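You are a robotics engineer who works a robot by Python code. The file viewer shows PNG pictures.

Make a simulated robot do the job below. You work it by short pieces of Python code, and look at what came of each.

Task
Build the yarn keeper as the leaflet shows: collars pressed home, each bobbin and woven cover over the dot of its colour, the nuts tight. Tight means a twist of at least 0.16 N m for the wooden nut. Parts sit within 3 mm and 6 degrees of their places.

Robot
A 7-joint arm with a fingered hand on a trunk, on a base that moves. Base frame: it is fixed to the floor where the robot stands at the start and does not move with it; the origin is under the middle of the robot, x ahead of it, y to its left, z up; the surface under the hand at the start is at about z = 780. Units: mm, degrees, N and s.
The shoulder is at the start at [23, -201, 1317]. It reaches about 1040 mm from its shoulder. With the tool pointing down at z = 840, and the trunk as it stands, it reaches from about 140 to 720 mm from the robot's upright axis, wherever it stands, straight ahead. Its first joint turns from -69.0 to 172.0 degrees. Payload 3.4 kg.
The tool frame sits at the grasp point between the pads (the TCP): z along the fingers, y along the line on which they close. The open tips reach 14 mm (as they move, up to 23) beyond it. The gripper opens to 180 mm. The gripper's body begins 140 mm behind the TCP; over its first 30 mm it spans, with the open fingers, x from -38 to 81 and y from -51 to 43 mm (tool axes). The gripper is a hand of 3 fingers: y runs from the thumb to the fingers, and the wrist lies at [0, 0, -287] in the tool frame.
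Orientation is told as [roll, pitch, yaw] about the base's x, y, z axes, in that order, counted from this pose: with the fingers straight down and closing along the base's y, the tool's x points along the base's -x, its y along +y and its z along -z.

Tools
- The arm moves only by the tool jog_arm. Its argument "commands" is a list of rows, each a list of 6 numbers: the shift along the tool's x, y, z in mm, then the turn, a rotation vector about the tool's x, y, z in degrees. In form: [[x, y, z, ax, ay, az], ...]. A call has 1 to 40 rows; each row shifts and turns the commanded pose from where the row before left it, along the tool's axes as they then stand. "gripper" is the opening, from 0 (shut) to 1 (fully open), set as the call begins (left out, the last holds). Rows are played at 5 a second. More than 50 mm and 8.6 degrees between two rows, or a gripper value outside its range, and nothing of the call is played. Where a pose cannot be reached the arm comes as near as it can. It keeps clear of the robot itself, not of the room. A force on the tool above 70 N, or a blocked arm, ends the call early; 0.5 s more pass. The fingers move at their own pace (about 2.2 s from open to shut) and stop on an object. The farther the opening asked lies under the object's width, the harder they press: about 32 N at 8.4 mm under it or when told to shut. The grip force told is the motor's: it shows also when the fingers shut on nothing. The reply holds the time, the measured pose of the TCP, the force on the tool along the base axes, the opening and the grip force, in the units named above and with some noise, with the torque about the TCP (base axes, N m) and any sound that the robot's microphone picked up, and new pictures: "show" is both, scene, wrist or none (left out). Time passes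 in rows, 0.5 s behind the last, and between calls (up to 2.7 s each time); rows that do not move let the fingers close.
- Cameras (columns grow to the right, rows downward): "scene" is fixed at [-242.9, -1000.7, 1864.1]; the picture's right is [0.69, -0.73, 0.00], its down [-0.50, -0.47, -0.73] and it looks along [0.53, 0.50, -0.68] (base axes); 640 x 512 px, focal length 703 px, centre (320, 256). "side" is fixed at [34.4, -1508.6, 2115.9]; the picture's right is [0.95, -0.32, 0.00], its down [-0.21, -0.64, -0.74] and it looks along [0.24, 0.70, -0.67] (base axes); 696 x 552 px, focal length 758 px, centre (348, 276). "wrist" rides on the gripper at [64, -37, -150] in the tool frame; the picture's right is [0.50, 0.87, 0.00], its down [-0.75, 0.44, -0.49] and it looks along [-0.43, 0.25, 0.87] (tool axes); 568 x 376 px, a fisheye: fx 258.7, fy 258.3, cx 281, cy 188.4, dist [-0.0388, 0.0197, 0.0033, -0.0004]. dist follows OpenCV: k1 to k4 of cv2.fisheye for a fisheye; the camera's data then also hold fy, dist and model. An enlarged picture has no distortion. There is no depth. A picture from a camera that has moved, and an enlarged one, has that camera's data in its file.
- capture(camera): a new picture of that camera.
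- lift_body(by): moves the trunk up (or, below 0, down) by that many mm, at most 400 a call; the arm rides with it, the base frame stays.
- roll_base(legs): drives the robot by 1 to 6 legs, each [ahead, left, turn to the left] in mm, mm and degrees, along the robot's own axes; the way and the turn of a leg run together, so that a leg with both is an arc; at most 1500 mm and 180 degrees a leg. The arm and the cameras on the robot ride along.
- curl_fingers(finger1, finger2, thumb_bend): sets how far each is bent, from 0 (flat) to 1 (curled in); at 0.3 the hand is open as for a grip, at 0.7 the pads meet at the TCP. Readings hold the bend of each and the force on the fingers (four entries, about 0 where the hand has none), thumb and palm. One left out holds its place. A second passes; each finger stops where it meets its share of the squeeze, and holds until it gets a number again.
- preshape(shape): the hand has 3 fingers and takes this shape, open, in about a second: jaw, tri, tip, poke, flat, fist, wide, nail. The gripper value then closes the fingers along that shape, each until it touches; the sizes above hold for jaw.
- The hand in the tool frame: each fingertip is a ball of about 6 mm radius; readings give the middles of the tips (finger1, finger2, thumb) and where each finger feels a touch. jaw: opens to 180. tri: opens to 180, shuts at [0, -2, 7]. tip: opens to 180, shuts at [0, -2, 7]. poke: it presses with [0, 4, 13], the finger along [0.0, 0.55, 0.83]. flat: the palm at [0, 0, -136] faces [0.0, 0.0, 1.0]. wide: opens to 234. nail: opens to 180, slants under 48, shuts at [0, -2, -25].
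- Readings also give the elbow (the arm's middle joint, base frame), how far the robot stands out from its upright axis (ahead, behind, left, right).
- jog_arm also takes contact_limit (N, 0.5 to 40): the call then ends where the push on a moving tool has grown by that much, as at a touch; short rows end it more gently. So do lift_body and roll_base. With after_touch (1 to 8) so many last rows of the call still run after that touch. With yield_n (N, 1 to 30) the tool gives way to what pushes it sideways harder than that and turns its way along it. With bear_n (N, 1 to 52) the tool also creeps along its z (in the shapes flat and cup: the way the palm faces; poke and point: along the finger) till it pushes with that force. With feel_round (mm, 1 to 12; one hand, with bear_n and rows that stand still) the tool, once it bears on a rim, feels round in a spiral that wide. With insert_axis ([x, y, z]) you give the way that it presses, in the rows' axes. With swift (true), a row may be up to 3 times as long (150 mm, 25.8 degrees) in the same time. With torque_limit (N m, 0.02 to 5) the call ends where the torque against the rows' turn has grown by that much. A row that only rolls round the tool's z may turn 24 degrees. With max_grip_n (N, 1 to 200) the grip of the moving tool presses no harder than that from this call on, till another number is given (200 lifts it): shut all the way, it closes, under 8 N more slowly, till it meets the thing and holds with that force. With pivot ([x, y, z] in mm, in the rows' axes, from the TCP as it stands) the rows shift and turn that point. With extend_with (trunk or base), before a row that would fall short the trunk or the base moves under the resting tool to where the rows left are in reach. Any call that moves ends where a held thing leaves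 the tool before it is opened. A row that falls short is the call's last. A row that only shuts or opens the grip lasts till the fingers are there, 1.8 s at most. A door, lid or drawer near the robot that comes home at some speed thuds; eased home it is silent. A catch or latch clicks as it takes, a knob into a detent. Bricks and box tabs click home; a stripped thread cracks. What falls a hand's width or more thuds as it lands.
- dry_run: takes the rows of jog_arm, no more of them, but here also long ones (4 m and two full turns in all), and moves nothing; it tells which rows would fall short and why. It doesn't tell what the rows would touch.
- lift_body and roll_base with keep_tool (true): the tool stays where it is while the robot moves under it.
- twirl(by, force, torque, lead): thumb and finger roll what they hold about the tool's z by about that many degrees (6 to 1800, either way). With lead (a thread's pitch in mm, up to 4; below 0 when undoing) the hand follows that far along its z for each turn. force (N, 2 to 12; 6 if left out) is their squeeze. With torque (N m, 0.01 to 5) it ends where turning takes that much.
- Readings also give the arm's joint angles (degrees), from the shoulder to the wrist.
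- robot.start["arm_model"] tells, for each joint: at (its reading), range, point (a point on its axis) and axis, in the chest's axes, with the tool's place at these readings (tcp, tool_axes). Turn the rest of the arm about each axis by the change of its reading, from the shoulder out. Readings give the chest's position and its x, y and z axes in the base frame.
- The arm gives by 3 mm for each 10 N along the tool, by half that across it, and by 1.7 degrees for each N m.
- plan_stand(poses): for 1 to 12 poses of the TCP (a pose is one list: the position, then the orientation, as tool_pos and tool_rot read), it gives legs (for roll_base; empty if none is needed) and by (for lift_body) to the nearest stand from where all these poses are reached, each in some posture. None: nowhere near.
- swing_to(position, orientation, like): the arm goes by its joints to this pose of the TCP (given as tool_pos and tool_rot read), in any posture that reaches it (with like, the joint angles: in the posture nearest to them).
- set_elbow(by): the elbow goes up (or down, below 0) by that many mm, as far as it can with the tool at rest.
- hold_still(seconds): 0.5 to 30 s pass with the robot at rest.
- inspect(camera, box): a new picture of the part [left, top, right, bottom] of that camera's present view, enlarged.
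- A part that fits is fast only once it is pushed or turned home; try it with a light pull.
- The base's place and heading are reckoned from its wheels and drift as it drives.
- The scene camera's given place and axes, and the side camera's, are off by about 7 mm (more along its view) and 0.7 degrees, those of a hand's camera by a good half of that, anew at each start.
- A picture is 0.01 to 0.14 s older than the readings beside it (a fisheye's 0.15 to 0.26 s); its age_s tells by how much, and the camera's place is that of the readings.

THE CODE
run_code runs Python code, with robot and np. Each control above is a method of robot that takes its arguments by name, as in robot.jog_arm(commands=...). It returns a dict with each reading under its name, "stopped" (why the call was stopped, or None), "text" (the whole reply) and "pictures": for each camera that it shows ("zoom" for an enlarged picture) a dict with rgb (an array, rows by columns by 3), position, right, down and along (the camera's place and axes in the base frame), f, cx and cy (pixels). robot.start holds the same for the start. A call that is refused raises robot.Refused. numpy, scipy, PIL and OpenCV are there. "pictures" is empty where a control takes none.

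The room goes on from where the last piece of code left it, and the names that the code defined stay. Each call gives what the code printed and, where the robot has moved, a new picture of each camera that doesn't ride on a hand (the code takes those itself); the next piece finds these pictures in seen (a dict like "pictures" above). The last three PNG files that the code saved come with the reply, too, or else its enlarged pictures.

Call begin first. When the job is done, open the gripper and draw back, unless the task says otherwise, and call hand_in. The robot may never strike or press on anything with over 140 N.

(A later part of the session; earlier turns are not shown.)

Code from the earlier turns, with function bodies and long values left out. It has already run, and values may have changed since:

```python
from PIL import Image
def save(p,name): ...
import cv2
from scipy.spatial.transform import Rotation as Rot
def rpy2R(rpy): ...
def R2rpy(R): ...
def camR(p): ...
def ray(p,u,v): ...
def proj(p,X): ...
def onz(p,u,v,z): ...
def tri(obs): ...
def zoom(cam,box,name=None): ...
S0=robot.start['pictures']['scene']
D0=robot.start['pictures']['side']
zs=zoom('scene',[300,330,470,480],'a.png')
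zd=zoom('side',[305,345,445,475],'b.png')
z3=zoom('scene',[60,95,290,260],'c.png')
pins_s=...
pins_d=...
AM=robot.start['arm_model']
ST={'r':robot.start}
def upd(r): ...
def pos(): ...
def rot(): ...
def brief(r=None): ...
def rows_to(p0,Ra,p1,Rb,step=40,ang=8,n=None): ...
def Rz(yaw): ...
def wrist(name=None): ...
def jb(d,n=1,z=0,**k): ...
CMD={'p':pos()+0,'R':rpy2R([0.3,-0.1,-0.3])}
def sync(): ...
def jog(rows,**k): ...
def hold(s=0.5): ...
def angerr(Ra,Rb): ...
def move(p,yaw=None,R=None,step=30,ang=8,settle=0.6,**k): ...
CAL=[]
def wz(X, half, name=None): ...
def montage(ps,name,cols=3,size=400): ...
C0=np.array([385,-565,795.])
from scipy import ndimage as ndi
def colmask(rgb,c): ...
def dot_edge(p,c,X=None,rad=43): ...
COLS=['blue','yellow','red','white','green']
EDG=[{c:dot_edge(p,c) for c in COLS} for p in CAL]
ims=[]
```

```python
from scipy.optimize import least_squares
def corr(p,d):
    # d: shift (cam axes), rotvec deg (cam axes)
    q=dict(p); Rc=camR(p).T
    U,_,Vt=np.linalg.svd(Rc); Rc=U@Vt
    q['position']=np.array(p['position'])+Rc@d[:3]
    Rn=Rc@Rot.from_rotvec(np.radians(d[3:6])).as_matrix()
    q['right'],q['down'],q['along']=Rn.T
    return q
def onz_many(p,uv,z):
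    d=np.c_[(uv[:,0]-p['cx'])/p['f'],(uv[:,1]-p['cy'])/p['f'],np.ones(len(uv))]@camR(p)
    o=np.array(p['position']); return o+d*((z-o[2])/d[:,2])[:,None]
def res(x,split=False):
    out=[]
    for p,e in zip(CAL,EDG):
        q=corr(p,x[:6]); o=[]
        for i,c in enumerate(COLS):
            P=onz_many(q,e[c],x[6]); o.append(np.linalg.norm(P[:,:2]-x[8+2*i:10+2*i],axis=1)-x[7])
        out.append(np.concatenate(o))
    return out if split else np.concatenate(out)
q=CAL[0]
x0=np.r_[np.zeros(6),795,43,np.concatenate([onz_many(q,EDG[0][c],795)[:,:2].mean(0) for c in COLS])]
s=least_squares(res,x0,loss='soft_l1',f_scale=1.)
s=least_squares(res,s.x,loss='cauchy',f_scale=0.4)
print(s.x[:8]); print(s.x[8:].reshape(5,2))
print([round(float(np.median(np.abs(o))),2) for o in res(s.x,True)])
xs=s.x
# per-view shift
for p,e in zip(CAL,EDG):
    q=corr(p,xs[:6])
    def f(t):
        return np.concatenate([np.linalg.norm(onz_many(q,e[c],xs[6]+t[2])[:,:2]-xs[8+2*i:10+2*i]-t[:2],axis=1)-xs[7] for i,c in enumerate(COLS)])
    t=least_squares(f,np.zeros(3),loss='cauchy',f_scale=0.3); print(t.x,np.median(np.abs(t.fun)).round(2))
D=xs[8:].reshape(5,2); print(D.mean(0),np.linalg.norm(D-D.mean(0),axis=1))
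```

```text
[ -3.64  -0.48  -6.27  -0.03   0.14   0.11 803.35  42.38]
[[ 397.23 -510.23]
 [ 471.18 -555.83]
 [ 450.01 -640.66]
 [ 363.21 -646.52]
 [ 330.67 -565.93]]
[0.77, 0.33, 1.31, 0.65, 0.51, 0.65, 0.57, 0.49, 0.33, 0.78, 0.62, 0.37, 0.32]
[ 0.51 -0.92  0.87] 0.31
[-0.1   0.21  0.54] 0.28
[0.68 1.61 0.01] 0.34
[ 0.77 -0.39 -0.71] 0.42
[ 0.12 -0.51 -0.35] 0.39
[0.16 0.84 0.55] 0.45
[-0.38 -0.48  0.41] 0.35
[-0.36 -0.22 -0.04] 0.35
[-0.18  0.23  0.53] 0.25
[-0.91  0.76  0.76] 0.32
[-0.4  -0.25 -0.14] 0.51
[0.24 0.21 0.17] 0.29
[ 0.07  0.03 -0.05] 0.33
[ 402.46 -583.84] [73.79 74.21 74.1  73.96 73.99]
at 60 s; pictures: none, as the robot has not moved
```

```python
DW=xs[:6].copy(); ZB=xs[6]; DOT={c:D[i].copy() for i,c in enumerate(COLS)}
def cw(p): return corr(p,DW)
move([400,-400,960],yaw=0,gripper=30/180,settle=1.5); brief(); print(ST['r']['fingertips'],ST['r']['bend'])
def fz(cam,X,half,name=None):
    P=FIX[cam]; u,v=proj(P,X); a=(640/512 if cam=='scene' else 696/552)
    W,H=(640,512) if cam=='scene' else (696,552)
    b=np.array([u-half*a,v-half,u+half*a,v+half])
    b[[0,2]]+=max(0,-b[0])-max(0,b[2]-W); b[[1,3]]+=max(0,-b[1])-max(0,b[3]-H)
    return zoom(cam,np.round(b),name)
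FIX={'scene':S0,'side':D0}
a=fz('side',pos()+[0,0,50],60,'a.png'); b=fz('scene',pos()+[0,0,50],65,'b.png'); c=wz(pos(),90,'c.png')
```

```text
t 63.5 pos [399.1, -400.8, 961.2] rot [-0.1, -0.1, -0.1] F [-0.6, -0.9, 0.2] T [-0.01, -0.02, -0.01] open 29.8 ff 0.1 stop None
[[19.1, 11.8, 8.1], [-17.9, 10.9, 7.1], [0.2, -20.7, 7.5]] [0.63, 0.63, 0.63]
at 64 s; pictures: scene, side, a.png, b.png, c.png
```

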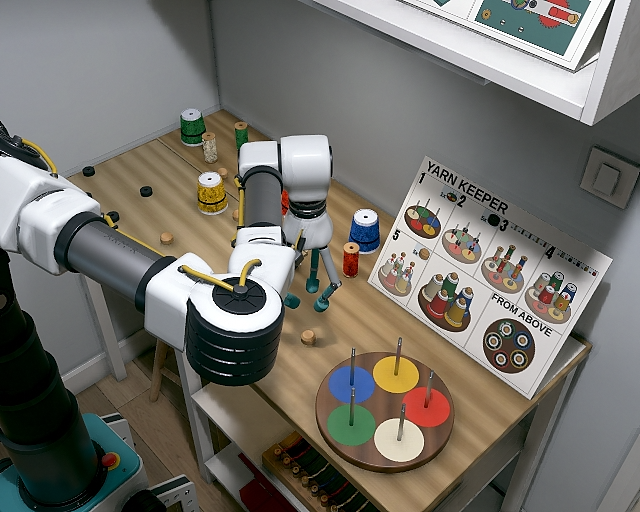

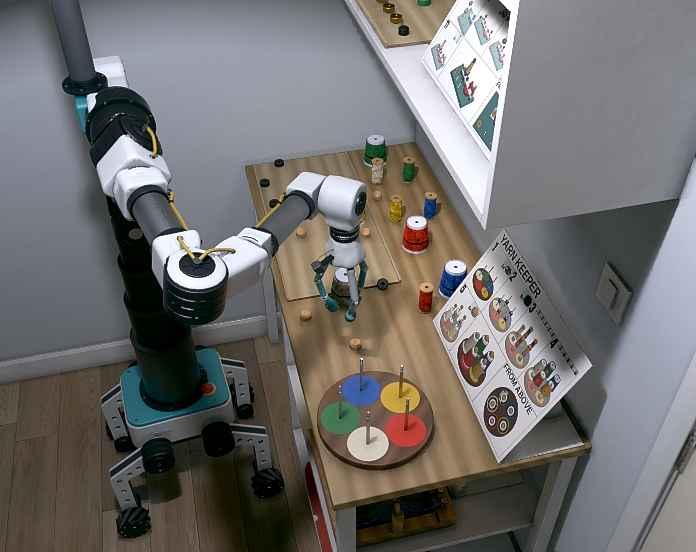

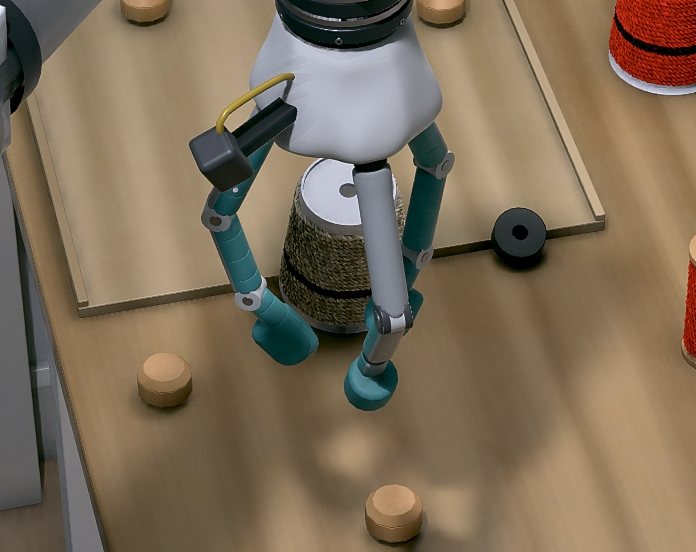

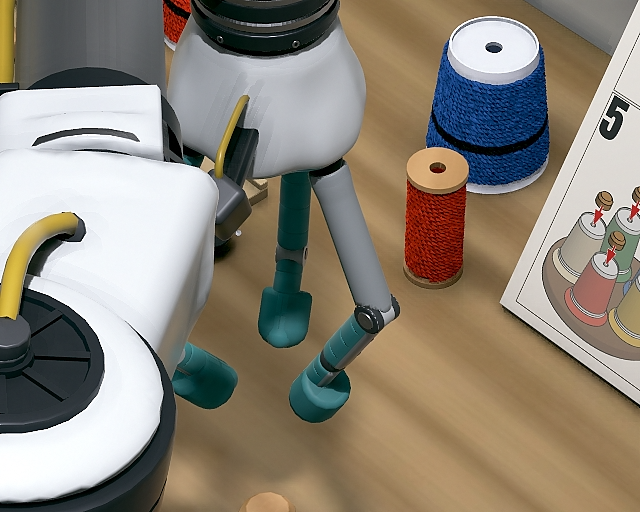

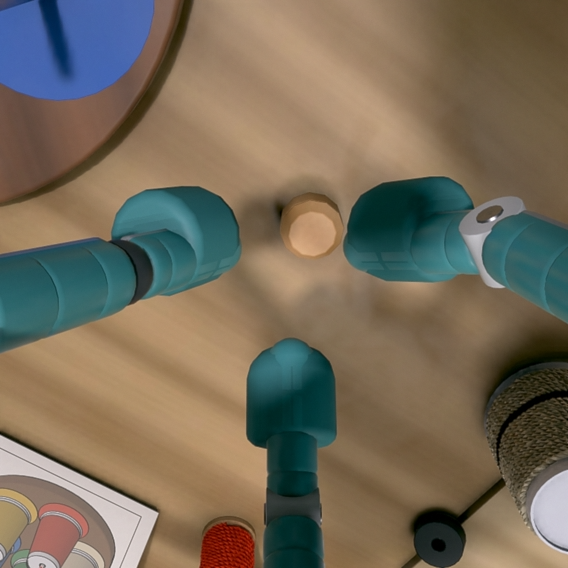

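```python
SUR=[]
def dry(p,R):
    rows=rows_to(CMD['p'],CMD['R'],np.array(p,float),R,40,8)
    return robot.dry_run(commands=[[float(x) for x in r] for r in rows])['text']
print(dry([480,-250,1000],Rz(0)))
print(dry([480,50,1000],Rz(0)))
print(dry([420,250,1000],Rz(0)))
move([400,-400,990],yaw=0,gripper=1,settle=0)
move([480,-280,990],yaw=0,settle=1.5); brief(); print(ST['r']['joint angles'],ST['r']['elbow'])
p=zoom('wrist',[130,20,440,330],'a.png'); SUR.append(p)
move([480,-50,990],yaw=0,settle=1.5); brief(); print(ST['r']['joint angles'],ST['r']['elbow'])
p=zoom('wrist',[130,20,440,330],'b.png'); SUR.append(p)
w=wrist('c.png')
```

```text
every row is in reach
fingertips at the last pose, as now bent (base frame): [[460.0, -239.0, 991.0], [497.0, -239.0, 992.0], [479.0, -271.0, 992.0]]
every row is in reach
fingertips at the last pose, as now bent (base frame): [[460.0, 61.0, 989.0], [497.0, 61.0, 990.0], [479.0, 29.0, 990.0]]
every row is in reach
fingertips at the last pose, as now bent (base frame): [[399.0, 260.0, 989.0], [436.0, 260.0, 991.0], [418.0, 228.0, 991.0]]
t 67.7 pos [478.5, -278.2, 988.2] rot [-0.1, -0.1, -0.1] F [0.0, 0.7, -0.2] T [-0.01, 0.02, 0.04] open 178.6 ff 0.0 stop None
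[57.6, 60.4, -57.1, 125.2, 78.6, -101.9, -31.0] [207.3, -523.8, 1212.1]
t 72.2 pos [479.2, -51.4, 986.6] rot [-0.1, -0.1, -0.1] F [-0.8, 0.2, 0.0] T [0.0, -0.01, 0.0] open 178.6 ff 0.0 stop None
[73.4, 33.9, -77.7, 121.4, 78.8, -99.7, -5.0] [345.9, -390.6, 1226.2]
at 72 s; pictures: scene, side, a.png, b.png, c.png
```

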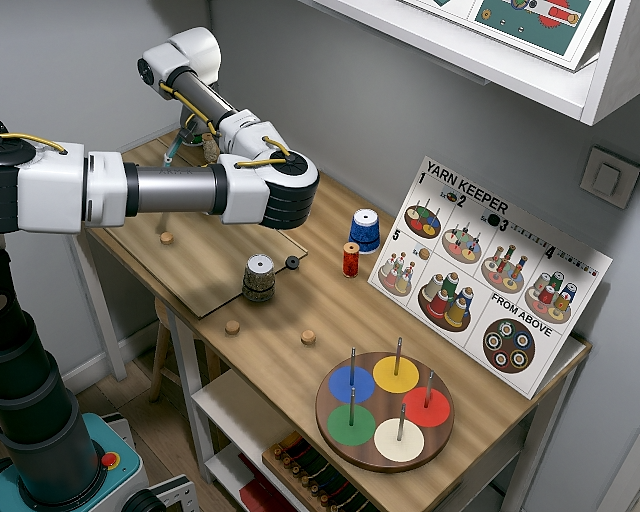

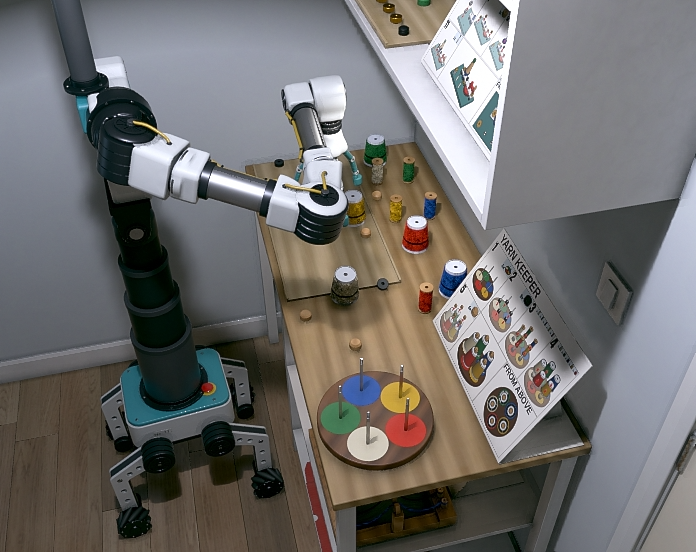

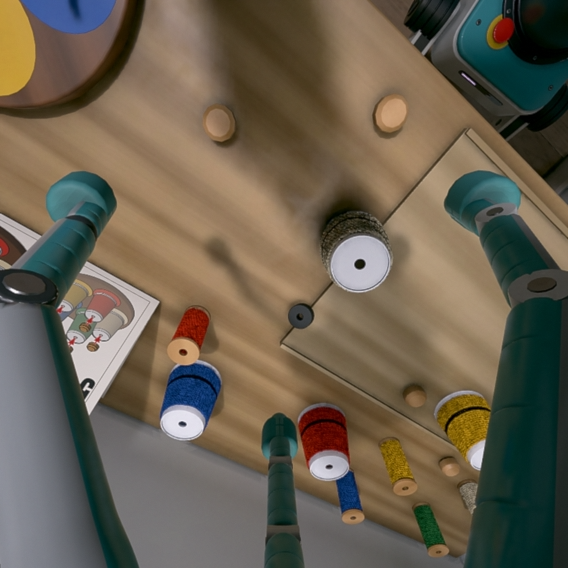

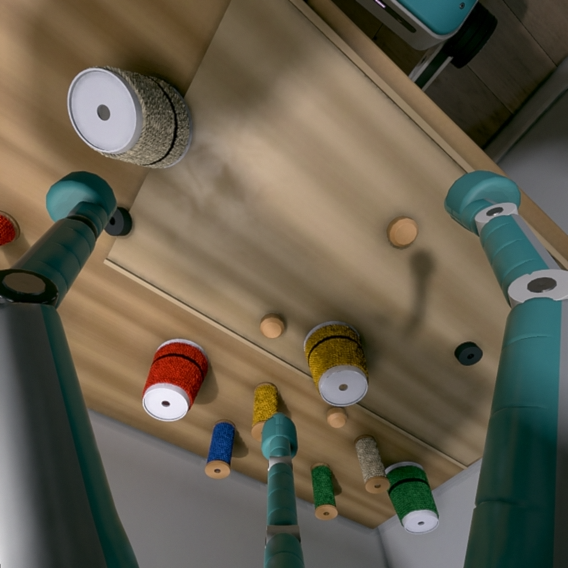

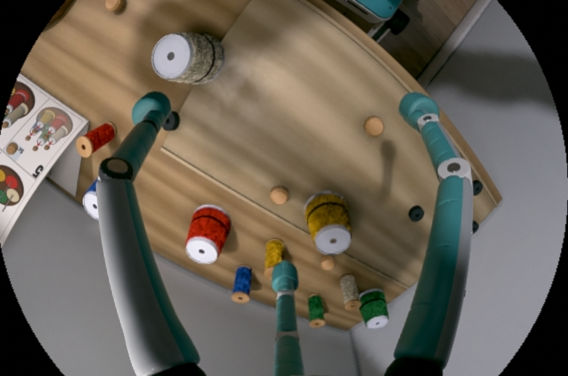

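```python
def nudge(d,drv=None,settle=0.6,**k):
    # shift in base axes, without changing the notion of the target
    R=CMD['R']; row=list(R.T@np.array(d,float))+(list(drv) if drv is not None else [0,0,0])
    r=jog([row],**k)
    if settle and not r['stopped']: hold(settle)
    return r
def fine(p,R=None,tol=0.8,n=4,atol=0.6,settle=0.8):
    p=np.array(p,float); R=CMD['R'].copy() if R is None else R
    for i in range(n):
        e=p-pos(); rv=np.degrees(Rot.from_matrix(rot().T@R).as_rotvec())
        if np.linalg.norm(e)<tol and np.linalg.norm(rv)<atol: break
        if np.linalg.norm(e)>15 or np.linalg.norm(rv)>5: print('far off',e,rv); return
        r=nudge(0.7*e,0.7*rv if np.linalg.norm(rv)>=atol else None,settle=settle)
        if r['stopped']: print('STOP',r['stopped']); return
    CMD['p']=p.copy(); CMD['R']=R.copy()
move([470,150,985],yaw=30,settle=1.0); fine([470,150,985],tol=1.5); hold(0.5); brief(); print(ST['r']['joint angles'],ST['r']['elbow'])
p=zoom('wrist',[130,20,440,330],'a.png'); SUR.append(p)
move([470,150,985],yaw=-30,settle=1.5); brief(); print(ST['r']['joint angles'],ST['r']['elbow'])
p=zoom('wrist',[130,20,440,330],'b.png'); SUR.append(p)
A,B=cw(SUR[0]),cw(SUR[1])
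for n,a,b in [('wcov',(359,264),(103,112)),('rcov',(329,466),(166,404)),('bbob',(353,518),(218,471)),('gbob',(438,552),(326,513)),('n4',(416,396),(272,327)),('n5',(450,468),(337,419))]:
    print(n,*tri([(A,*a),(B,*b)]))
print('tray corner',*tri([(A,280,346),(B,104,262)]))
```

```text
t 77.7 pos [469.8, 149.9, 983.9] rot [-0.1, -0.2, 30.3] F [-0.1, -0.4, -0.3] T [0.01, -0.01, -0.06] open 178.6 ff 0.1 stop None
[76.7, 6.0, -83.3, 102.8, 77.3, -98.1, -25.2] [397.3, -208.9, 1230.8]
t 81.2 pos [468.3, 148.0, 985.4] rot [-0.1, -0.1, -29.6] F [0.5, -0.1, 0.1] T [0.02, -0.01, -0.02] open 178.6 ff 0.1 stop None
[76.3, 5.8, -82.3, 102.9, 77.2, -99.3, 34.6] [398.6, -208.9, 1224.1]
wcov [ 465.47 -204.25  865.28] [0.11, 0.11]
rcov [713.07 -64.11 859.05] [0.68, 0.68]
bbob [799.79  41.36 854.11] [0.01, 0.01]
gbob [807.81 222.84 854.78] [0.27, 0.27]
n4 [592.84   7.18 801.18] [1.25, 1.25]
n5 [687.94 170.92 792.08] [0.29, 0.29]
tray corner [ 619.4  -193.02  790.7 ] [0.14, 0.14]
at 81 s; pictures: scene, side, a.png, b.png
```

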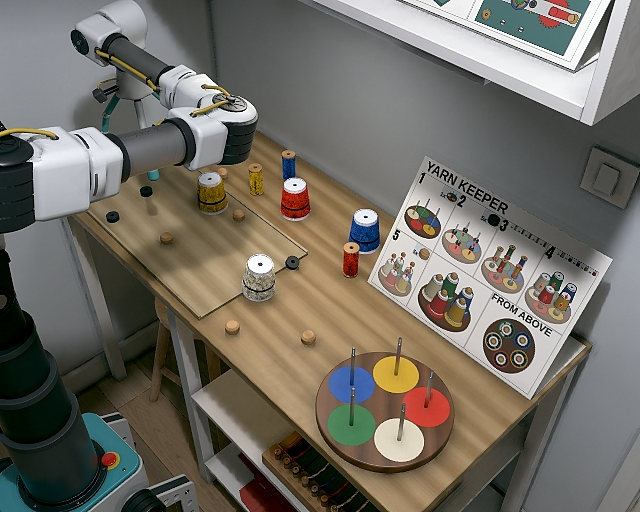

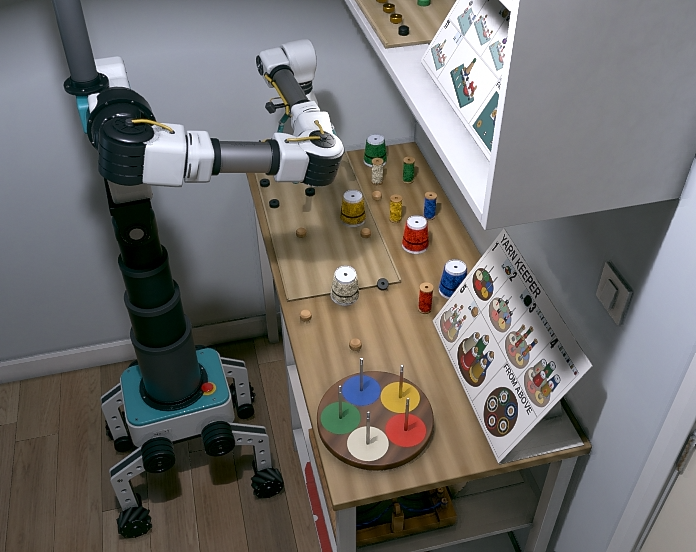

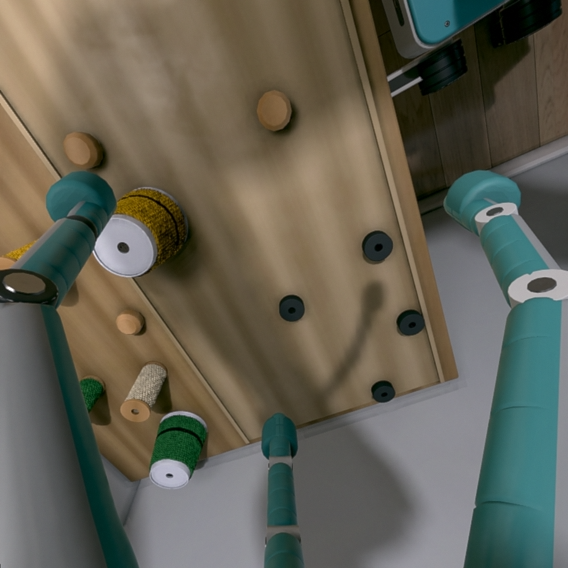

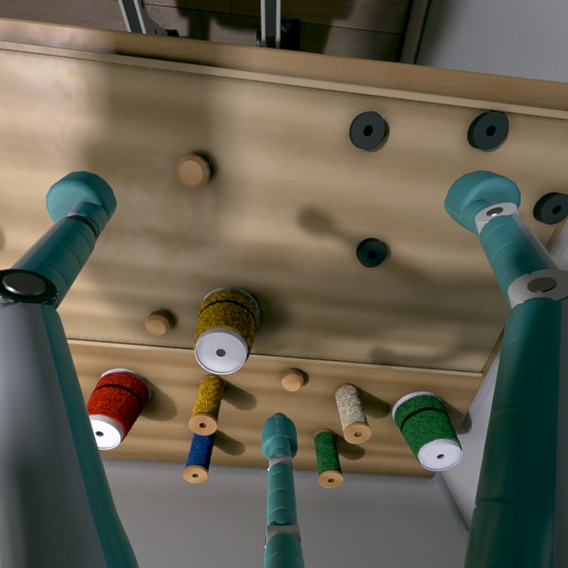

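```python
A,B,C,E=[cw(p) for p in SUR]
OBS={'wcov':[(A,359,264),(B,103,112)],'rcov':[(A,329,466),(B,166,404),(E,99,434)],'ycov':[(B,343,387),(C,123,247),(E,221,353)],'gcov':[(B,421,522),(C,170,475),(E,441,456)],
'bbob':[(A,353,518),(B,218,471),(E,195,476)],'gbob':[(A,438,552),(B,326,513),(E,331,481)],'wbob':[(B,377,486),(C,135,411),(E,357,434)],'ybob':[(A,405,487),(E,202,425)],
'n3':[(B,403,233),(C,272,110),(E,191,172)],'n4':[(A,416,396),(B,272,327),(C,79,149),(E,156,324)],'n5':[(A,450,468),(B,337,419),(C,128,323),(E,292,382)],
'c4':[(B,470,355),(C,291,309),(E,372,254)],'c3':[(C,378,247),(E,368,130)],'c2':[(C,412,324),(E,490,131)],'c1':[(C,384,393),(E,555,209)]}
PT={}
for n,o in OBS.items():
    PT[n],e=tri(o); print(n,PT[n],e)
PT['c5']=onz(A,301,316,798); PT['rbob']=onz(A,183,352,854); PT['bcov']=onz(A,183,424,859); PT['n1']=onz(A,218,123,796); PT['n2']=onz(A,392,113,796)
for n in ('c5','rbob','bcov','n1','n2'): print(n,PT[n])
print('table corner',onz(C,458,376,780),onz(C,136,481,780),onz(B,372,528,780))
print('wall line',onz(C,440,384,786),onz(C,300,425,786), onz(E,488,372,786))
```

```text
wcov [ 465.47 -204.25  865.28] [0.11, 0.11]
rcov [713.19 -64.12 859.29] [0.94, 0.43, 0.52]
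ycov [587.72  92.07 866.26] [0.36, 1.17, 0.99]
gcov [753.39 359.49 856.77] [0.65, 0.76, 1.07]
bbob [799.47  41.07 854.61] [0.22, 0.26, 0.42]
gbob [810.03 225.12 853.63] [0.34, 0.86, 0.81]
wbob [719.28 248.99 853.09] [0.43, 0.69, 0.37]
ybob [702.74  60.04 853.87] [0.78, 0.78]
n3 [428.44  66.94 802.37] [0.54, 1.53, 1.15]
n4 [593.25   6.55 802.24] [2.1, 0.58, 2.17, 0.7]
n5 [687.73 169.96 792.99] [0.69, 0.41, 1.45, 1.15]
c4 [507.7  249.38 795.68] [0.85, 1.64, 1.29]
c3 [392.35 230.89 788.8 ] [0.5, 0.5]
c2 [392.06 339.92 793.29] [1.1, 1.1]
c1 [460.08 427.24 793.82] [1.08, 1.08]
c5 [ 565.15 -195.98  798.  ]
rbob [ 640.56 -301.75  854.  ]
bcov [ 735.57 -261.46  859.  ]
n1 [ 434.21 -367.31  796.  ]
n2 [ 349.61 -236.11  796.  ]
table corner [360.91 461.17 780.  ] [900.63 418.77 780.  ] [906.83 412.06 780.  ]
wall line [387.25 456.62 786.  ] [590.89 431.87 786.  ] [675.5  434.76 786.  ]
at 81 s; pictures: none, as the robot has not moved
```

```python
Z1=zoom('side',[240,125,450,291],'a.png')
Z2=zoom('side',[285,235,475,385],'b.png')
Z3=zoom('scene',[190,150,400,318],'c.png')
```

```text
at 81 s; pictures: a.png, b.png, c.png
```

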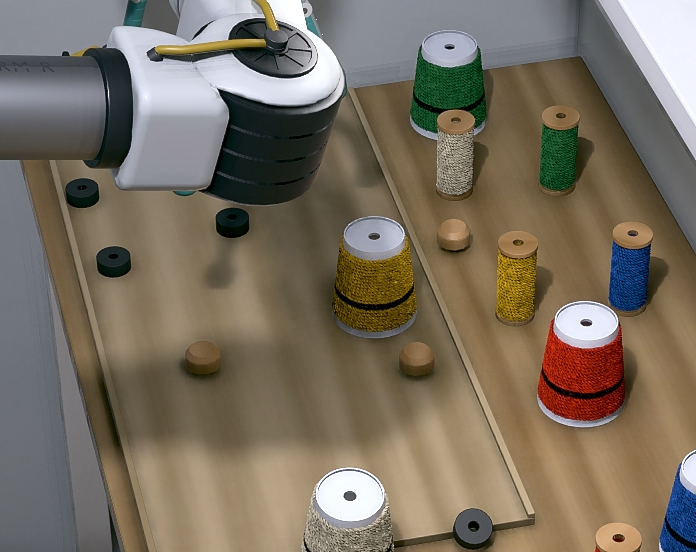

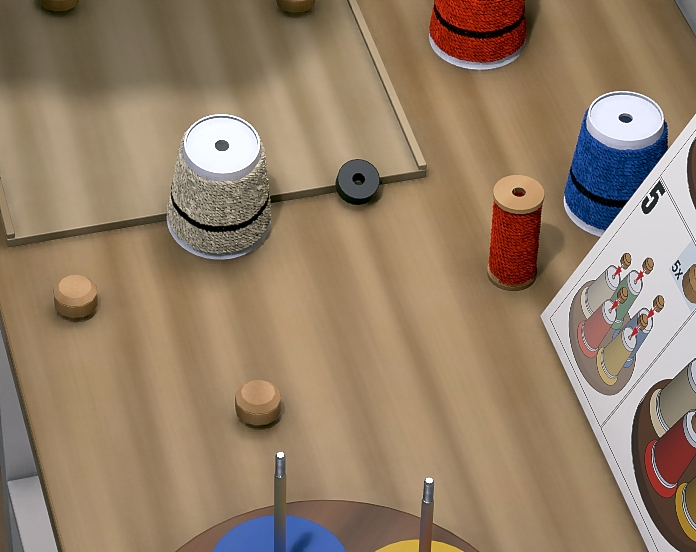

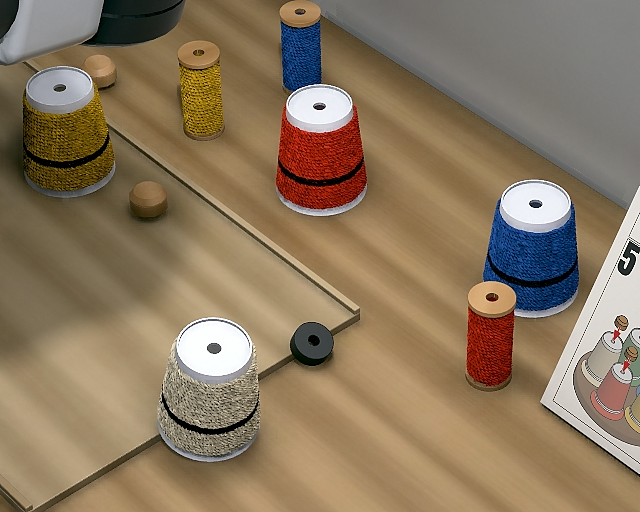

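```python
side_obs=[(Z1,'gcov',449,47),(Z1,'wbob',456,120),(Z1,'gbob',560,116),(Z1,'ybob',518,242),(Z1,'bbob',632,233),(Z1,'ycov',374,236),(Z1,'rcov',586,322),(Z1,'wcov',350,496),(Z1,'c4',232,217),(Z1,'c3',114,256),(Z1,'c2',82,187)]
scene_obs=[(z3,'gcov',365,78),(z3,'wbob',413,140),(z3,'gbob',503,110),(z3,'ybob',543,228),(z3,'ycov',416,260),(Z3,'bbob',300,12),(Z3,'rcov',319,106),(Z3,'wcov',214,348),(z3,'c4',240,289),(z3,'c3',146,360),(z3,'c2',72,307),(z3,'c1',80,234)]
def fres(x):
    out=[]
    for obs,d,zz,pp in ((scene_obs,x[:6],zs,pins_s),(side_obs,x[6:12],zd,pins_d)):
        for p,n,u,v in obs:
            q=corr(p,d); X=PT[n]; dist=np.linalg.norm(X-q['position'])
            out+=list((proj(q,X)-[u,v])*dist/q['f']/(3 if n[0]=='c' else 1.5))
        q=corr(zz,d)
        for c in COLS:
            for i,z in ((0,x[12]),(1,ZB)):
                X=np.r_[DOT[c],z]; dist=np.linalg.norm(X-q['position'])
                out+=list((proj(q,X)-pp[c][i])*dist/q['f']/0.7)
        out+=list(d[:3]/10)+list(d[3:]/0.8)
    return np.array(out)
s=least_squares(fres,np.r_[np.zeros(12),908],loss='soft_l1'); print(s.x, np.abs(s.fun).max(), np.abs(s.fun).mean())
DF={'scene':s.x[:6].copy(),'side':s.x[6:12].copy()}
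FIX={'scene':corr(S0,DF['scene']),'side':corr(D0,DF['side'])}
Sc,Sd=FIX['scene'],FIX['side']
def cs(p): return corr(p,DF['scene'])
def cd(p): return corr(p,DF['side'])
print('skirting',onz(Sd,0,381,0),onz(Sd,262,335,0),onz(Sc,70,393,0),onz(Sc,105,376,0))
print('table far corner',tri([(Sc,220,110),(cd(Z1),581,57)]),onz(Sc,220,110,780),onz(cd(Z1),581,57,780), onz(cs(z3),453,66,780))
print('tray end',onz(cs(z3),269,147,790),onz(cd(Z1),351,88,790),onz(cs(z3),10,262,786))
print('cabinet corner',tri([(Sc,590,125),(Sd,486,229)]))
print('cabinet edge',onz(Sc,320,4,1420),onz(Sd,345,0,1420))
print('leaflet',tri([(Sc,368,281),(Sd,433,322)]),tri([(Sc,530,399),(Sd,499,462)]),tri([(Sc,612,259),(Sd,592,365)]),tri([(Sc,427,156),(Sd,504,229)]))
print('c5',tri([(cd(Z2),359,179),(cs(Z3),314,340),(A,301,316)]),'rbob',tri([(cd(Z2),518,192),(cs(Z3),492,297),(A,183,352)]),'bcov',tri([(cd(Z2),625,118),(cs(Z3),535,204),(A,183,424)]))
print('c1',tri([(cs(z3),80,234),(C,384,393),(E,555,209)]))
```

```text
[  2.14  -5.16  12.6    0.16   0.98   0.35  -1.95  -2.9   -2.23  -0.37   0.07   0.47 908.41] 2.1906180047405206 0.40263287701533884
skirting [-595.7   565.58    0.  ] [352.33 475.58   0.  ] [240.33 500.56   0.  ] [355.85 474.92   0.  ]
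table far corner (array([933.94, 460.41, 746.8 ]), [0.29, 0.29]) [899.43 417.47 780.  ] [911.94 412.32 780.  ] [907.8  414.76 780.  ]
tray end [673.86 420.78 790.  ] [677.67 420.5  790.  ] [399.96 448.38 786.  ]
cabinet corner (array([ 499.07, -755.43, 1419.64]), [0.65, 0.65])
cabinet edge [ 531.79 -303.11 1420.  ] [ 568.59   91.94 1420.  ]
leaflet (array([ 640.82, -350.96,  784.53]), [2.13, 2.13]) (array([ 605.89, -765.81,  786.4 ]), [0.35, 0.35]) (array([ 755.33, -776.58, 1044.  ]), [0.12, 0.12]) (array([ 786.69, -366.14, 1046.14]), [0.17, 0.17])
c5 (array([ 567.91, -195.19,  795.26]), [0.69, 0.83, 1.48]) rbob (array([ 638.87, -301.84,  856.13]), [0.17, 0.21, 0.06]) bcov (array([ 734.72, -261.51,  859.53]), [0.18, 0.29, 0.19])
c1 (array([459.71, 422.96, 798.2 ]), [0.67, 1.1, 1.31])
at 81 s; pictures: none, as the robot has not moved
```

```python
PT['c5']=np.array([567.9,-195.2,795.3]);PT['rbob']=np.array([638.9,-301.8,856]);PT['bcov']=np.array([734.7,-261.5,859.5]);PT['c1']=np.array([459.7,423,798.])
ZT=908.4
Q0=np.array(AM['at']);QR=np.array(AM['range']);AP=np.array(AM['point']);AX=np.array(AM['axis']);AX/=np.linalg.norm(AX,axis=1)[:,None]
TR0=np.array(AM['tool_axes']).T;TP0=np.array(AM['tcp'])
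def fk(q):
    R=np.eye(3);t=np.zeros(3);pts=[];axs=[]
    for i in range(7):
        pts.append(R@AP[i]+t);axs.append(R@AX[i])
        Ri=Rot.from_rotvec(AX[i]*np.radians(q[i]-Q0[i])).as_matrix()
        t=t+R@(AP[i]-Ri@AP[i]);R=R@Ri
    return R@TP0+t,R@TR0,np.array(pts),np.array(axs)
r=ST['r'];Cp=np.array(r['chest position']);Ca=np.array(r['chest axes']).T
p_,R_,pts,_=fk(r['joint angles']);print(Ca@p_+Cp,r['tool_pos'],R2rpy(Ca@R_),r['tool_rot'],Ca@pts[3]+Cp,r['elbow'])
def ik(P,stand,q0,yaw=None,ez=None):
    x,y,h,zc=stand; Rb=Rot.from_euler('z',h,degrees=True).as_matrix(); c=np.array([x,y,zc])+Rb@[2,-8,0]
    def f(q):
        p,R,pts,_=fk(q); p=Rb@p+c; R=Rb@R
        o=list(p-P)+list(300*R[:2,2])+[100*(R[2,2]+1)]
        if yaw is not None: o+=list(200*(R[:,1]-Rz(yaw)[:,1]))
        o+=list(0.3*((q-QR.mean(1))/(QR[:,1]-QR[:,0])*2)**3)
        return o
    s=least_squares(f,np.clip(q0,QR[:,0]+4,QR[:,1]-4),bounds=(QR[:,0]+3,QR[:,1]-3))
    p,R,pts,_=fk(s.x)
    return s.x,np.linalg.norm(Rb@p+c-P),Rb@pts[3]+c
def uv2xy(u,v): a=np.radians(-5.4); return np.array([u*np.cos(a)-v*np.sin(a),u*np.sin(a)+v*np.cos(a)])
stand=[*uv2xy(20,-110),84.6,1260]
q=np.array([30,70,0,80,0,-60,0.])
for n,P in [(k,PT[k]) for k in ['gcov','gbob','c1','c3','bbob','bcov','n1','n2']]+[(c,np.r_[DOT[c],z]) for c in COLS for z in (820,1000)]:
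    best=None
    for q0 in ([60,80,-60,90,80,-90,0],[60,130,-60,60,80,-90,0],[-30,60,30,90,0,-30,0],[0,60,-20,90,30,-60,0]):
        o=ik(P,stand,np.array(q0,float))
        if best is None or o[1]<best[1]-0.5: best=o
    print(n,P[2],best[0].round(),round(best[1],1),best[2].round())
print(robot.plan_stand(poses=[[*map(float,PT[k]),0,0,0] for k in ['gcov','gbob','bbob','wbob']])['text'])
```

```text
[467.62 155.2  985.51] [468.3, 148.0, 985.4] [ -0.39  -0.36 -29.49] [-0.1, -0.1, -29.6] [ 401.06 -201.62 1225.38] [398.6, -208.9, 1224.1]
gcov 856.7719540092662 [ 70.  63. -77.  51.  86. -81. -11.] 0.0 [ 556.   54. 1202.]
gbob 853.62625835651 [ 54.  80. -65.  65.  90. -77. -12.] 0.0 [ 592.  -62. 1219.]
c1 798.0 [ 66.  58. -84.  91.  77. -77. -13.] 0.0 [ 539.   74. 1175.]
c3 788.7995731610744 [ 41.  77. -72. 130.  63. -74. -28.] 0.0 [ 587.  -62. 1186.]
bbob 854.6118384483335 [ 42. 106. -77.  90. 105. -57.  19.] 0.0 [ 583. -192. 1328.]
bcov 859.5 [  43.  132. -108.  103.  122.  -35.   26.] 0.0 [ 500. -305. 1427.]
n1 796.0 [ -27.  102. -107.  138.  120.   52.  -32.] 0.0 [ 593. -130. 1315.]
n2 796.0 [ -27.  104. -104.  141.  -56.  -51.   24.] 0.0 [ 592. -126. 1322.]
blue 820.0 [ -41.   82. -117.  123.  108.   74.  -23.] 0.0 [ 581. -209. 1212.]
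blue 1000.0 [ -53.   86. -133.  129.   88.   95.   19.] 0.0 [ 587. -196. 1253.]
yellow 820.0 [ -43.   81. -118.  109.  103.   75.   24.] 0.0 [ 578. -218. 1208.]
yellow 1000.0 [ -54.   84. -132.  114.   90.   97.   28.] 0.0 [ 584. -208. 1245.]
red 820.0 [ -51.   67. -118.   94.  105.   82.   26.] 0.0 [ 539. -288. 1163.]
red 1000.0 [ -63.   69. -128.   99.   97.  104.   29.] 0.0 [ 546. -294. 1208.]
white 820.0 [ -52.   61. -117.  100.  108.   85.   25.] 0.0 [ 517. -314. 1145.]
white 1000.0 [ -63.   62. -129.  105.   98.  107.   28.] 0.0 [ 521. -328. 1190.]
green 820.0 [ -47.   69. -116.  118.  110.   83.   21.] 0.0 [ 546. -272. 1160.]
green 1000.0 [ -60.   71. -129.  123.   92.  103.   24.] 0.0 [ 552. -283. 1207.]
legs: [[75.0, 150.0, 0.0], [0.0, 0.0, 30.0]]
by: -300.0
at 81 s; pictures: scene, side
```

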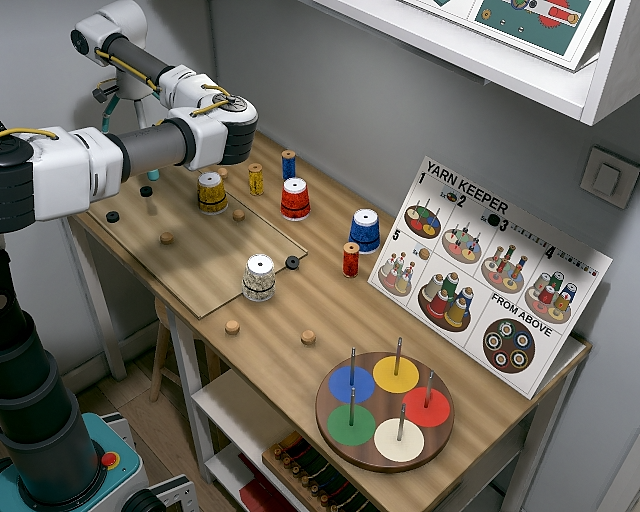

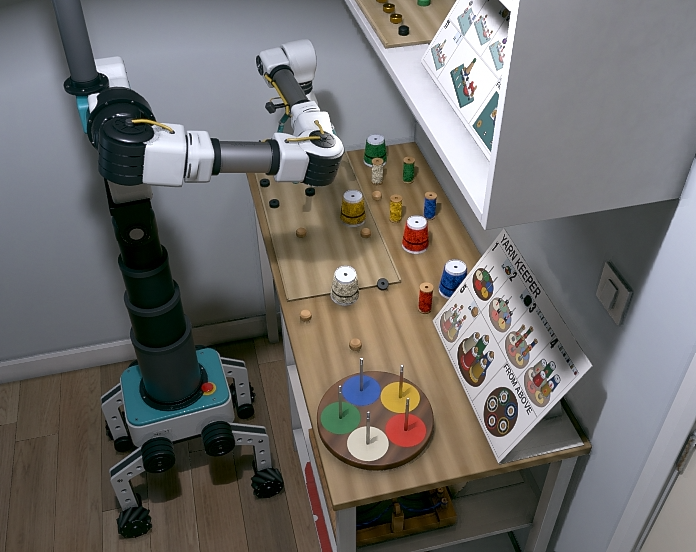

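```python
print(dry([392,231,810],Rz(0))); print(dry([508,249,810],Rz(0))); print(dry([392,340,810],Rz(0)))
move([400,225,960],yaw=0,gripper=60/180,settle=0)
move([392,231,860],yaw=0,settle=0.8); fine([392,231,860]); hold(0.5); brief(); print(ST['r']['joint angles'],ST['r']['elbow'],ST['r']['fingertips'])
pa=wz([392,231,797],40,'a.png')
```

```text
every row is in reach
fingertips at the last pose, as now bent (base frame): [[308.0, 276.0, 802.0], [475.0, 277.0, 803.0], [392.0, 132.0, 803.0]]
every row is in reach
fingertips at the last pose, as now bent (base frame): [[424.0, 295.0, 802.0], [591.0, 295.0, 803.0], [508.0, 150.0, 803.0]]
every row is in reach
fingertips at the last pose, as now bent (base frame): [[308.0, 385.0, 802.0], [475.0, 386.0, 803.0], [391.0, 241.0, 803.0]]
t 89.2 pos [392.1, 231.2, 860.4] rot [-0.4, -0.3, 0.1] F [-0.7, 0.4, -0.2] T [-0.01, 0.02, -0.03] open 59.5 ff 0.0 stop None
[68.1, -5.3, -96.3, 96.0, 67.0, -88.9, 12.6] [371.9, -132.6, 1169.4] [[31.0, 17.9, 6.4], [-30.8, 17.9, 7.4], [0.0, -35.5, 6.5]]
at 89 s; pictures: scene, side, a.png
```

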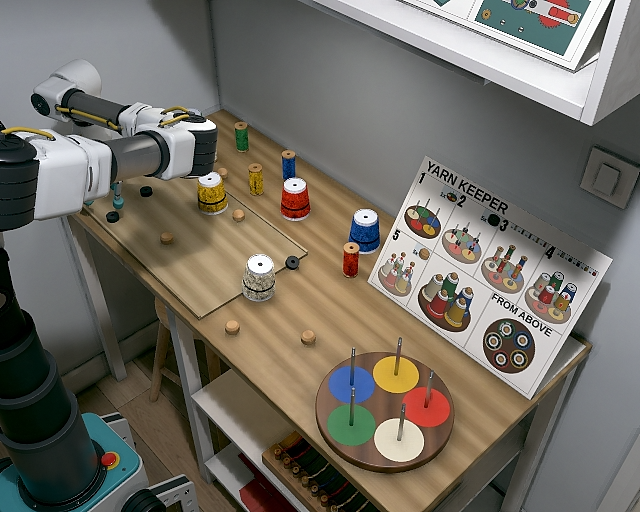

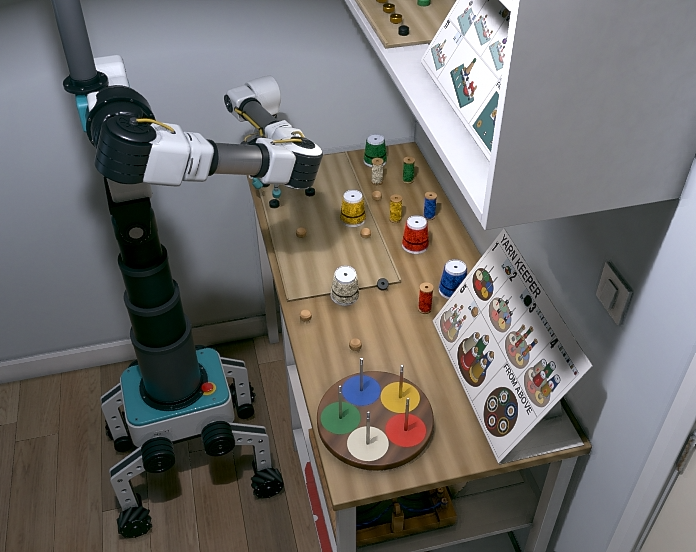

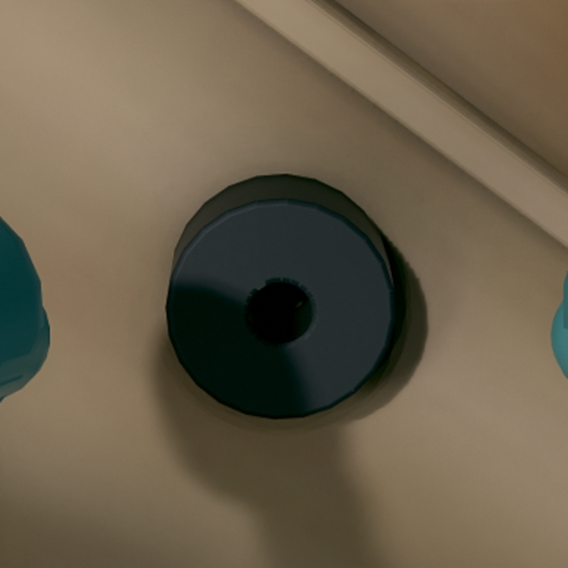

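```python
move([392,231,860],yaw=-120,settle=1.2); brief()
pb=wz([392,231,797],40,'a.png')
move([392,231,860],yaw=-35,settle=1.2); brief()
pc=wz([392,231,797],40,'b.png')
```

```text
t 93.9 pos [392.3, 228.2, 859.2] rot [0.2, -0.2, -119.8] F [-0.1, 0.0, 0.0] T [0.01, -0.01, 0.01] open 59.5 ff 0.1 stop None
t 97.7 pos [392.1, 229.9, 860.2] rot [0.3, -0.2, -34.7] F [0.0, 0.6, -0.2] T [0.0, -0.02, -0.05] open 59.5 ff 0.2 stop None
at 98 s; pictures: scene, side, a.png, b.png
```

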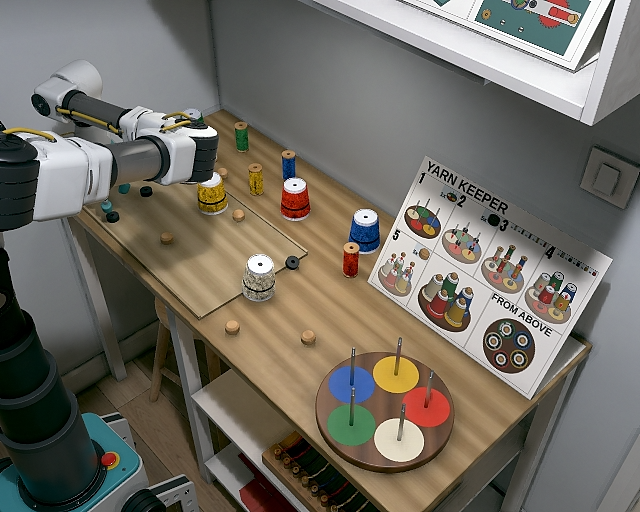

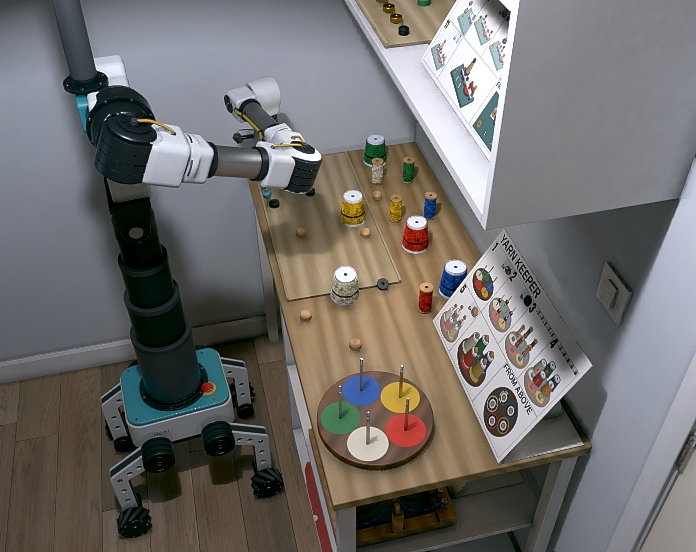

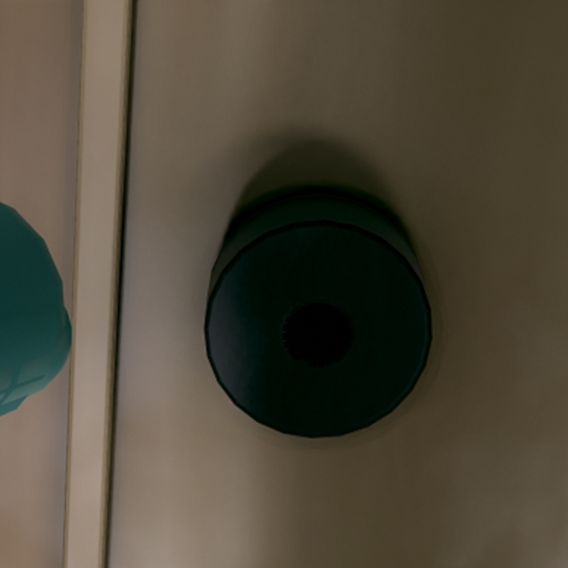

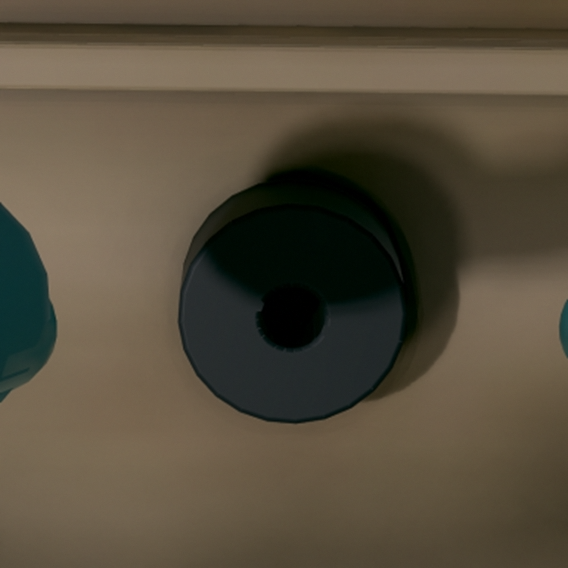

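```python
X,e=tri([(cw(pa),280,312),(cw(pb),318,333),(cw(pc),292,317)]); print(X,e)
print('dia',np.linalg.norm(onz(cw(pa),166,310,X[2])-onz(cw(pa),396,310,X[2])),'hole',np.linalg.norm(onz(cw(pa),246,312,X[2])-onz(cw(pa),315,312,X[2])))
for h in (8,10,12,14): print(h,np.linalg.norm(onz(cw(pa),283,174,X[2]-h)[:2]-X[:2]))
PT['c3']=X
def down(d,lim=4,step=2.5,**k):
    n=int(np.ceil(abs(d)/step)); R=CMD['R']
    row=list(R.T@np.array([0,0,-d/n]))+[0,0,0]
    for i in range(0,n,40):
        r=jog([row]*min(40,n-i),contact_limit=lim,**k)
        if r['stopped']: break
    return r
move([X[0],X[1],825],yaw=-35,gripper=44/180,settle=0.8); fine([X[0],X[1],825]); brief()
r=down(30,lim=4,step=1.5); brief(); print(r['text'])
```

```text
[392.91 228.44 799.12] [0.6, 0.4, 0.95]
dia 29.972420694477858 hole 8.997101972315546
8 15.700068636145357
10 15.159099762267706
12 14.618131253540964
14 14.077163152062157
t 105.3 pos [391.0, 228.0, 824.9] rot [0.3, -0.2, -34.7] F [-0.1, -0.3, 0.2] T [0.0, 0.01, 0.01] open 45.0 ff 0.0 stop None
t 109.4 pos [392.4, 227.7, 803.6] rot [0.3, -0.2, -34.7] F [-0.9, 0.9, 1.3] T [0.01, -0.01, 0.02] open 43.6 ff 0.1 stop stopped in row 18: the force on the tool changed by as much as was asked; the commanded pose now lies on the row's line, as far along as the tool got
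clock: 109.4
tool_pos: [392.4, 227.7, 803.6]
tool_rot: [0.3, -0.2, -34.7]
ft_force: [-0.9, 0.9, 1.3]
wrist_torque: [0.01, -0.01, 0.02]
opening: 43.6
finger_force: 0.1
shape: jaw
bend: [0.6, 0.6, 0.6]
finger forces: [0.5, 0.8, 0.0, 0.0, 0.0, 0.0]
fingertips: [[25.0, 13.7, 7.8], [-25.2, 15.7, 8.0], [0.7, -27.8, 7.0]]
touch: [[25.6, 13.1, 14.9], [-25.8, 13.9, 15.5], -]
joint angles: [62.3, -5.0, -98.6, 91.5, 61.3, -85.5, 44.6]
elbow: [358.5, -137.6, 1131.7]
joints allow a turn about the tool's z of: [170.0, -220.0]
trunk travel left (down, up): [-424.0, 118.0]
robot x, y, heading: [3.2, -0.6, -0.1]
stands out: [467.0, 287.0, 298.0, 269.0]
chest position: [6.1, -1.6, 1317.2]
chest axes: [[0.9999, 0.0, -0.0112], [0.0, 1.0, 0.001], [0.0112, -0.001, 0.9999]]
stopped in row 18: the force on the tool changed by as much as was asked; the commanded pose now lies on the row's line, as far along as the tool got
at 109 s; pictures: scene, side
```

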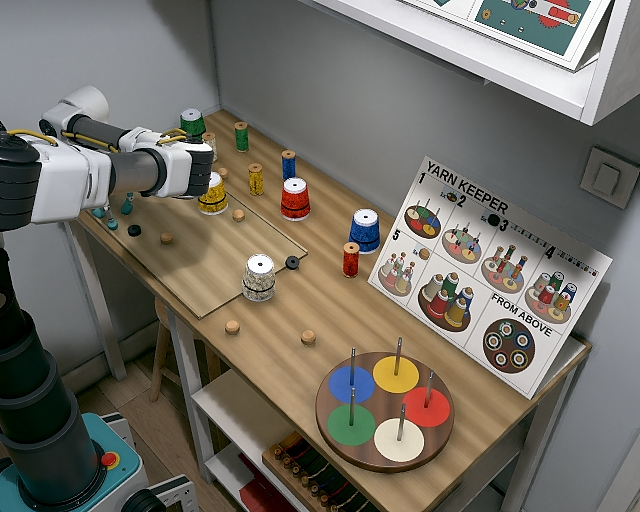

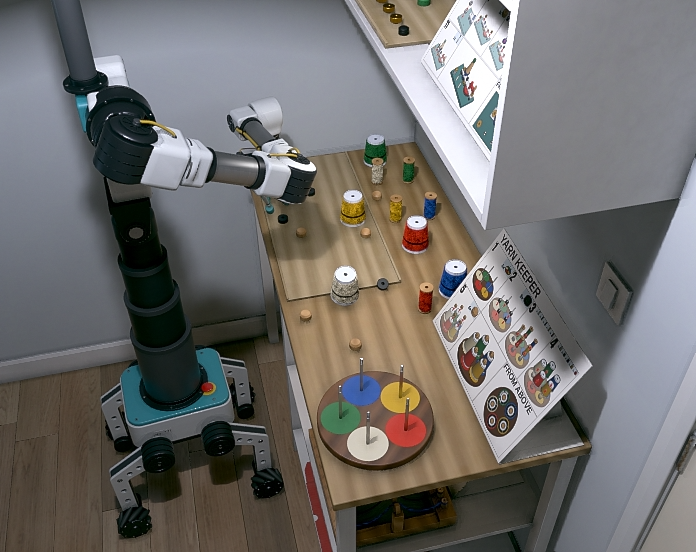

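```python
def tipc(r=None):
    r=r or ST['r']; T=np.array(r['fingertips'],float)
    A_=2*(T[1:,:2]-T[0,:2]); b=(T[1:,:2]**2).sum(1)-(T[0,:2]**2).sum()
    c=np.linalg.solve(A_,b); return c,np.linalg.norm(T[0,:2]-c),T[:,2]
def hand():
    r=ST['r']; print('tips',r['fingertips'],'centre',*tipc(),'forces',r['finger forces'][:3],r['finger forces'][3:],'touch',r.get('touch'),'open',r['opening'],'ff',r['finger_force'])
nudge([0,0,1.0]); brief()
r=jog([[0]*6]*3,gripper=0,max_grip_n=15); hold(1.0); brief(); hand()
r=jog([[0,0,-4,0,0,0]]*3+[[0,0,-10,0,0,0]]*3); hold(0.7); brief(); hand()
ph=wz(pos(),45,'a.png')
```

```text
t 110.3 pos [392.8, 227.7, 803.9] rot [0.3, -0.2, -34.7] F [0.7, 0.1, 0.8] T [0.02, -0.01, 0.0] open 44.5 ff 0.1 stop None
t 113.9 pos [392.7, 227.8, 803.8] rot [0.3, -0.2, -34.7] F [0.3, 0.0, -0.8] T [0.0, -0.01, -0.02] open 0.0 ff 14.8 stop None
tips [[3.2, 3.7, 8.5], [-4.0, 2.9, 6.6], [-0.5, -2.8, 7.4]] centre [-0.18  1.32] 4.133382466944038 [8.5 6.6 7.4] forces [0.0, 0.0, 0.0] [0.1, 0.0, 0.0] touch None open 0.0 ff 14.8
t 116.4 pos [393.2, 228.9, 845.4] rot [0.3, -0.2, -34.7] F [0.0, 0.5, 0.5] T [-0.01, 0.02, 0.0] open 0.0 ff 15.4 stop None
tips [[3.2, 3.7, 8.5], [-4.0, 2.9, 6.6], [-0.5, -2.8, 7.4]] centre [-0.18  1.32] 4.133382466944038 [8.5 6.6 7.4] forces [0.0, 0.0, 0.0] [0.1, 0.0, 0.0] touch None open 0.0 ff 15.4
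at 116 s; pictures: scene, side, a.png
```

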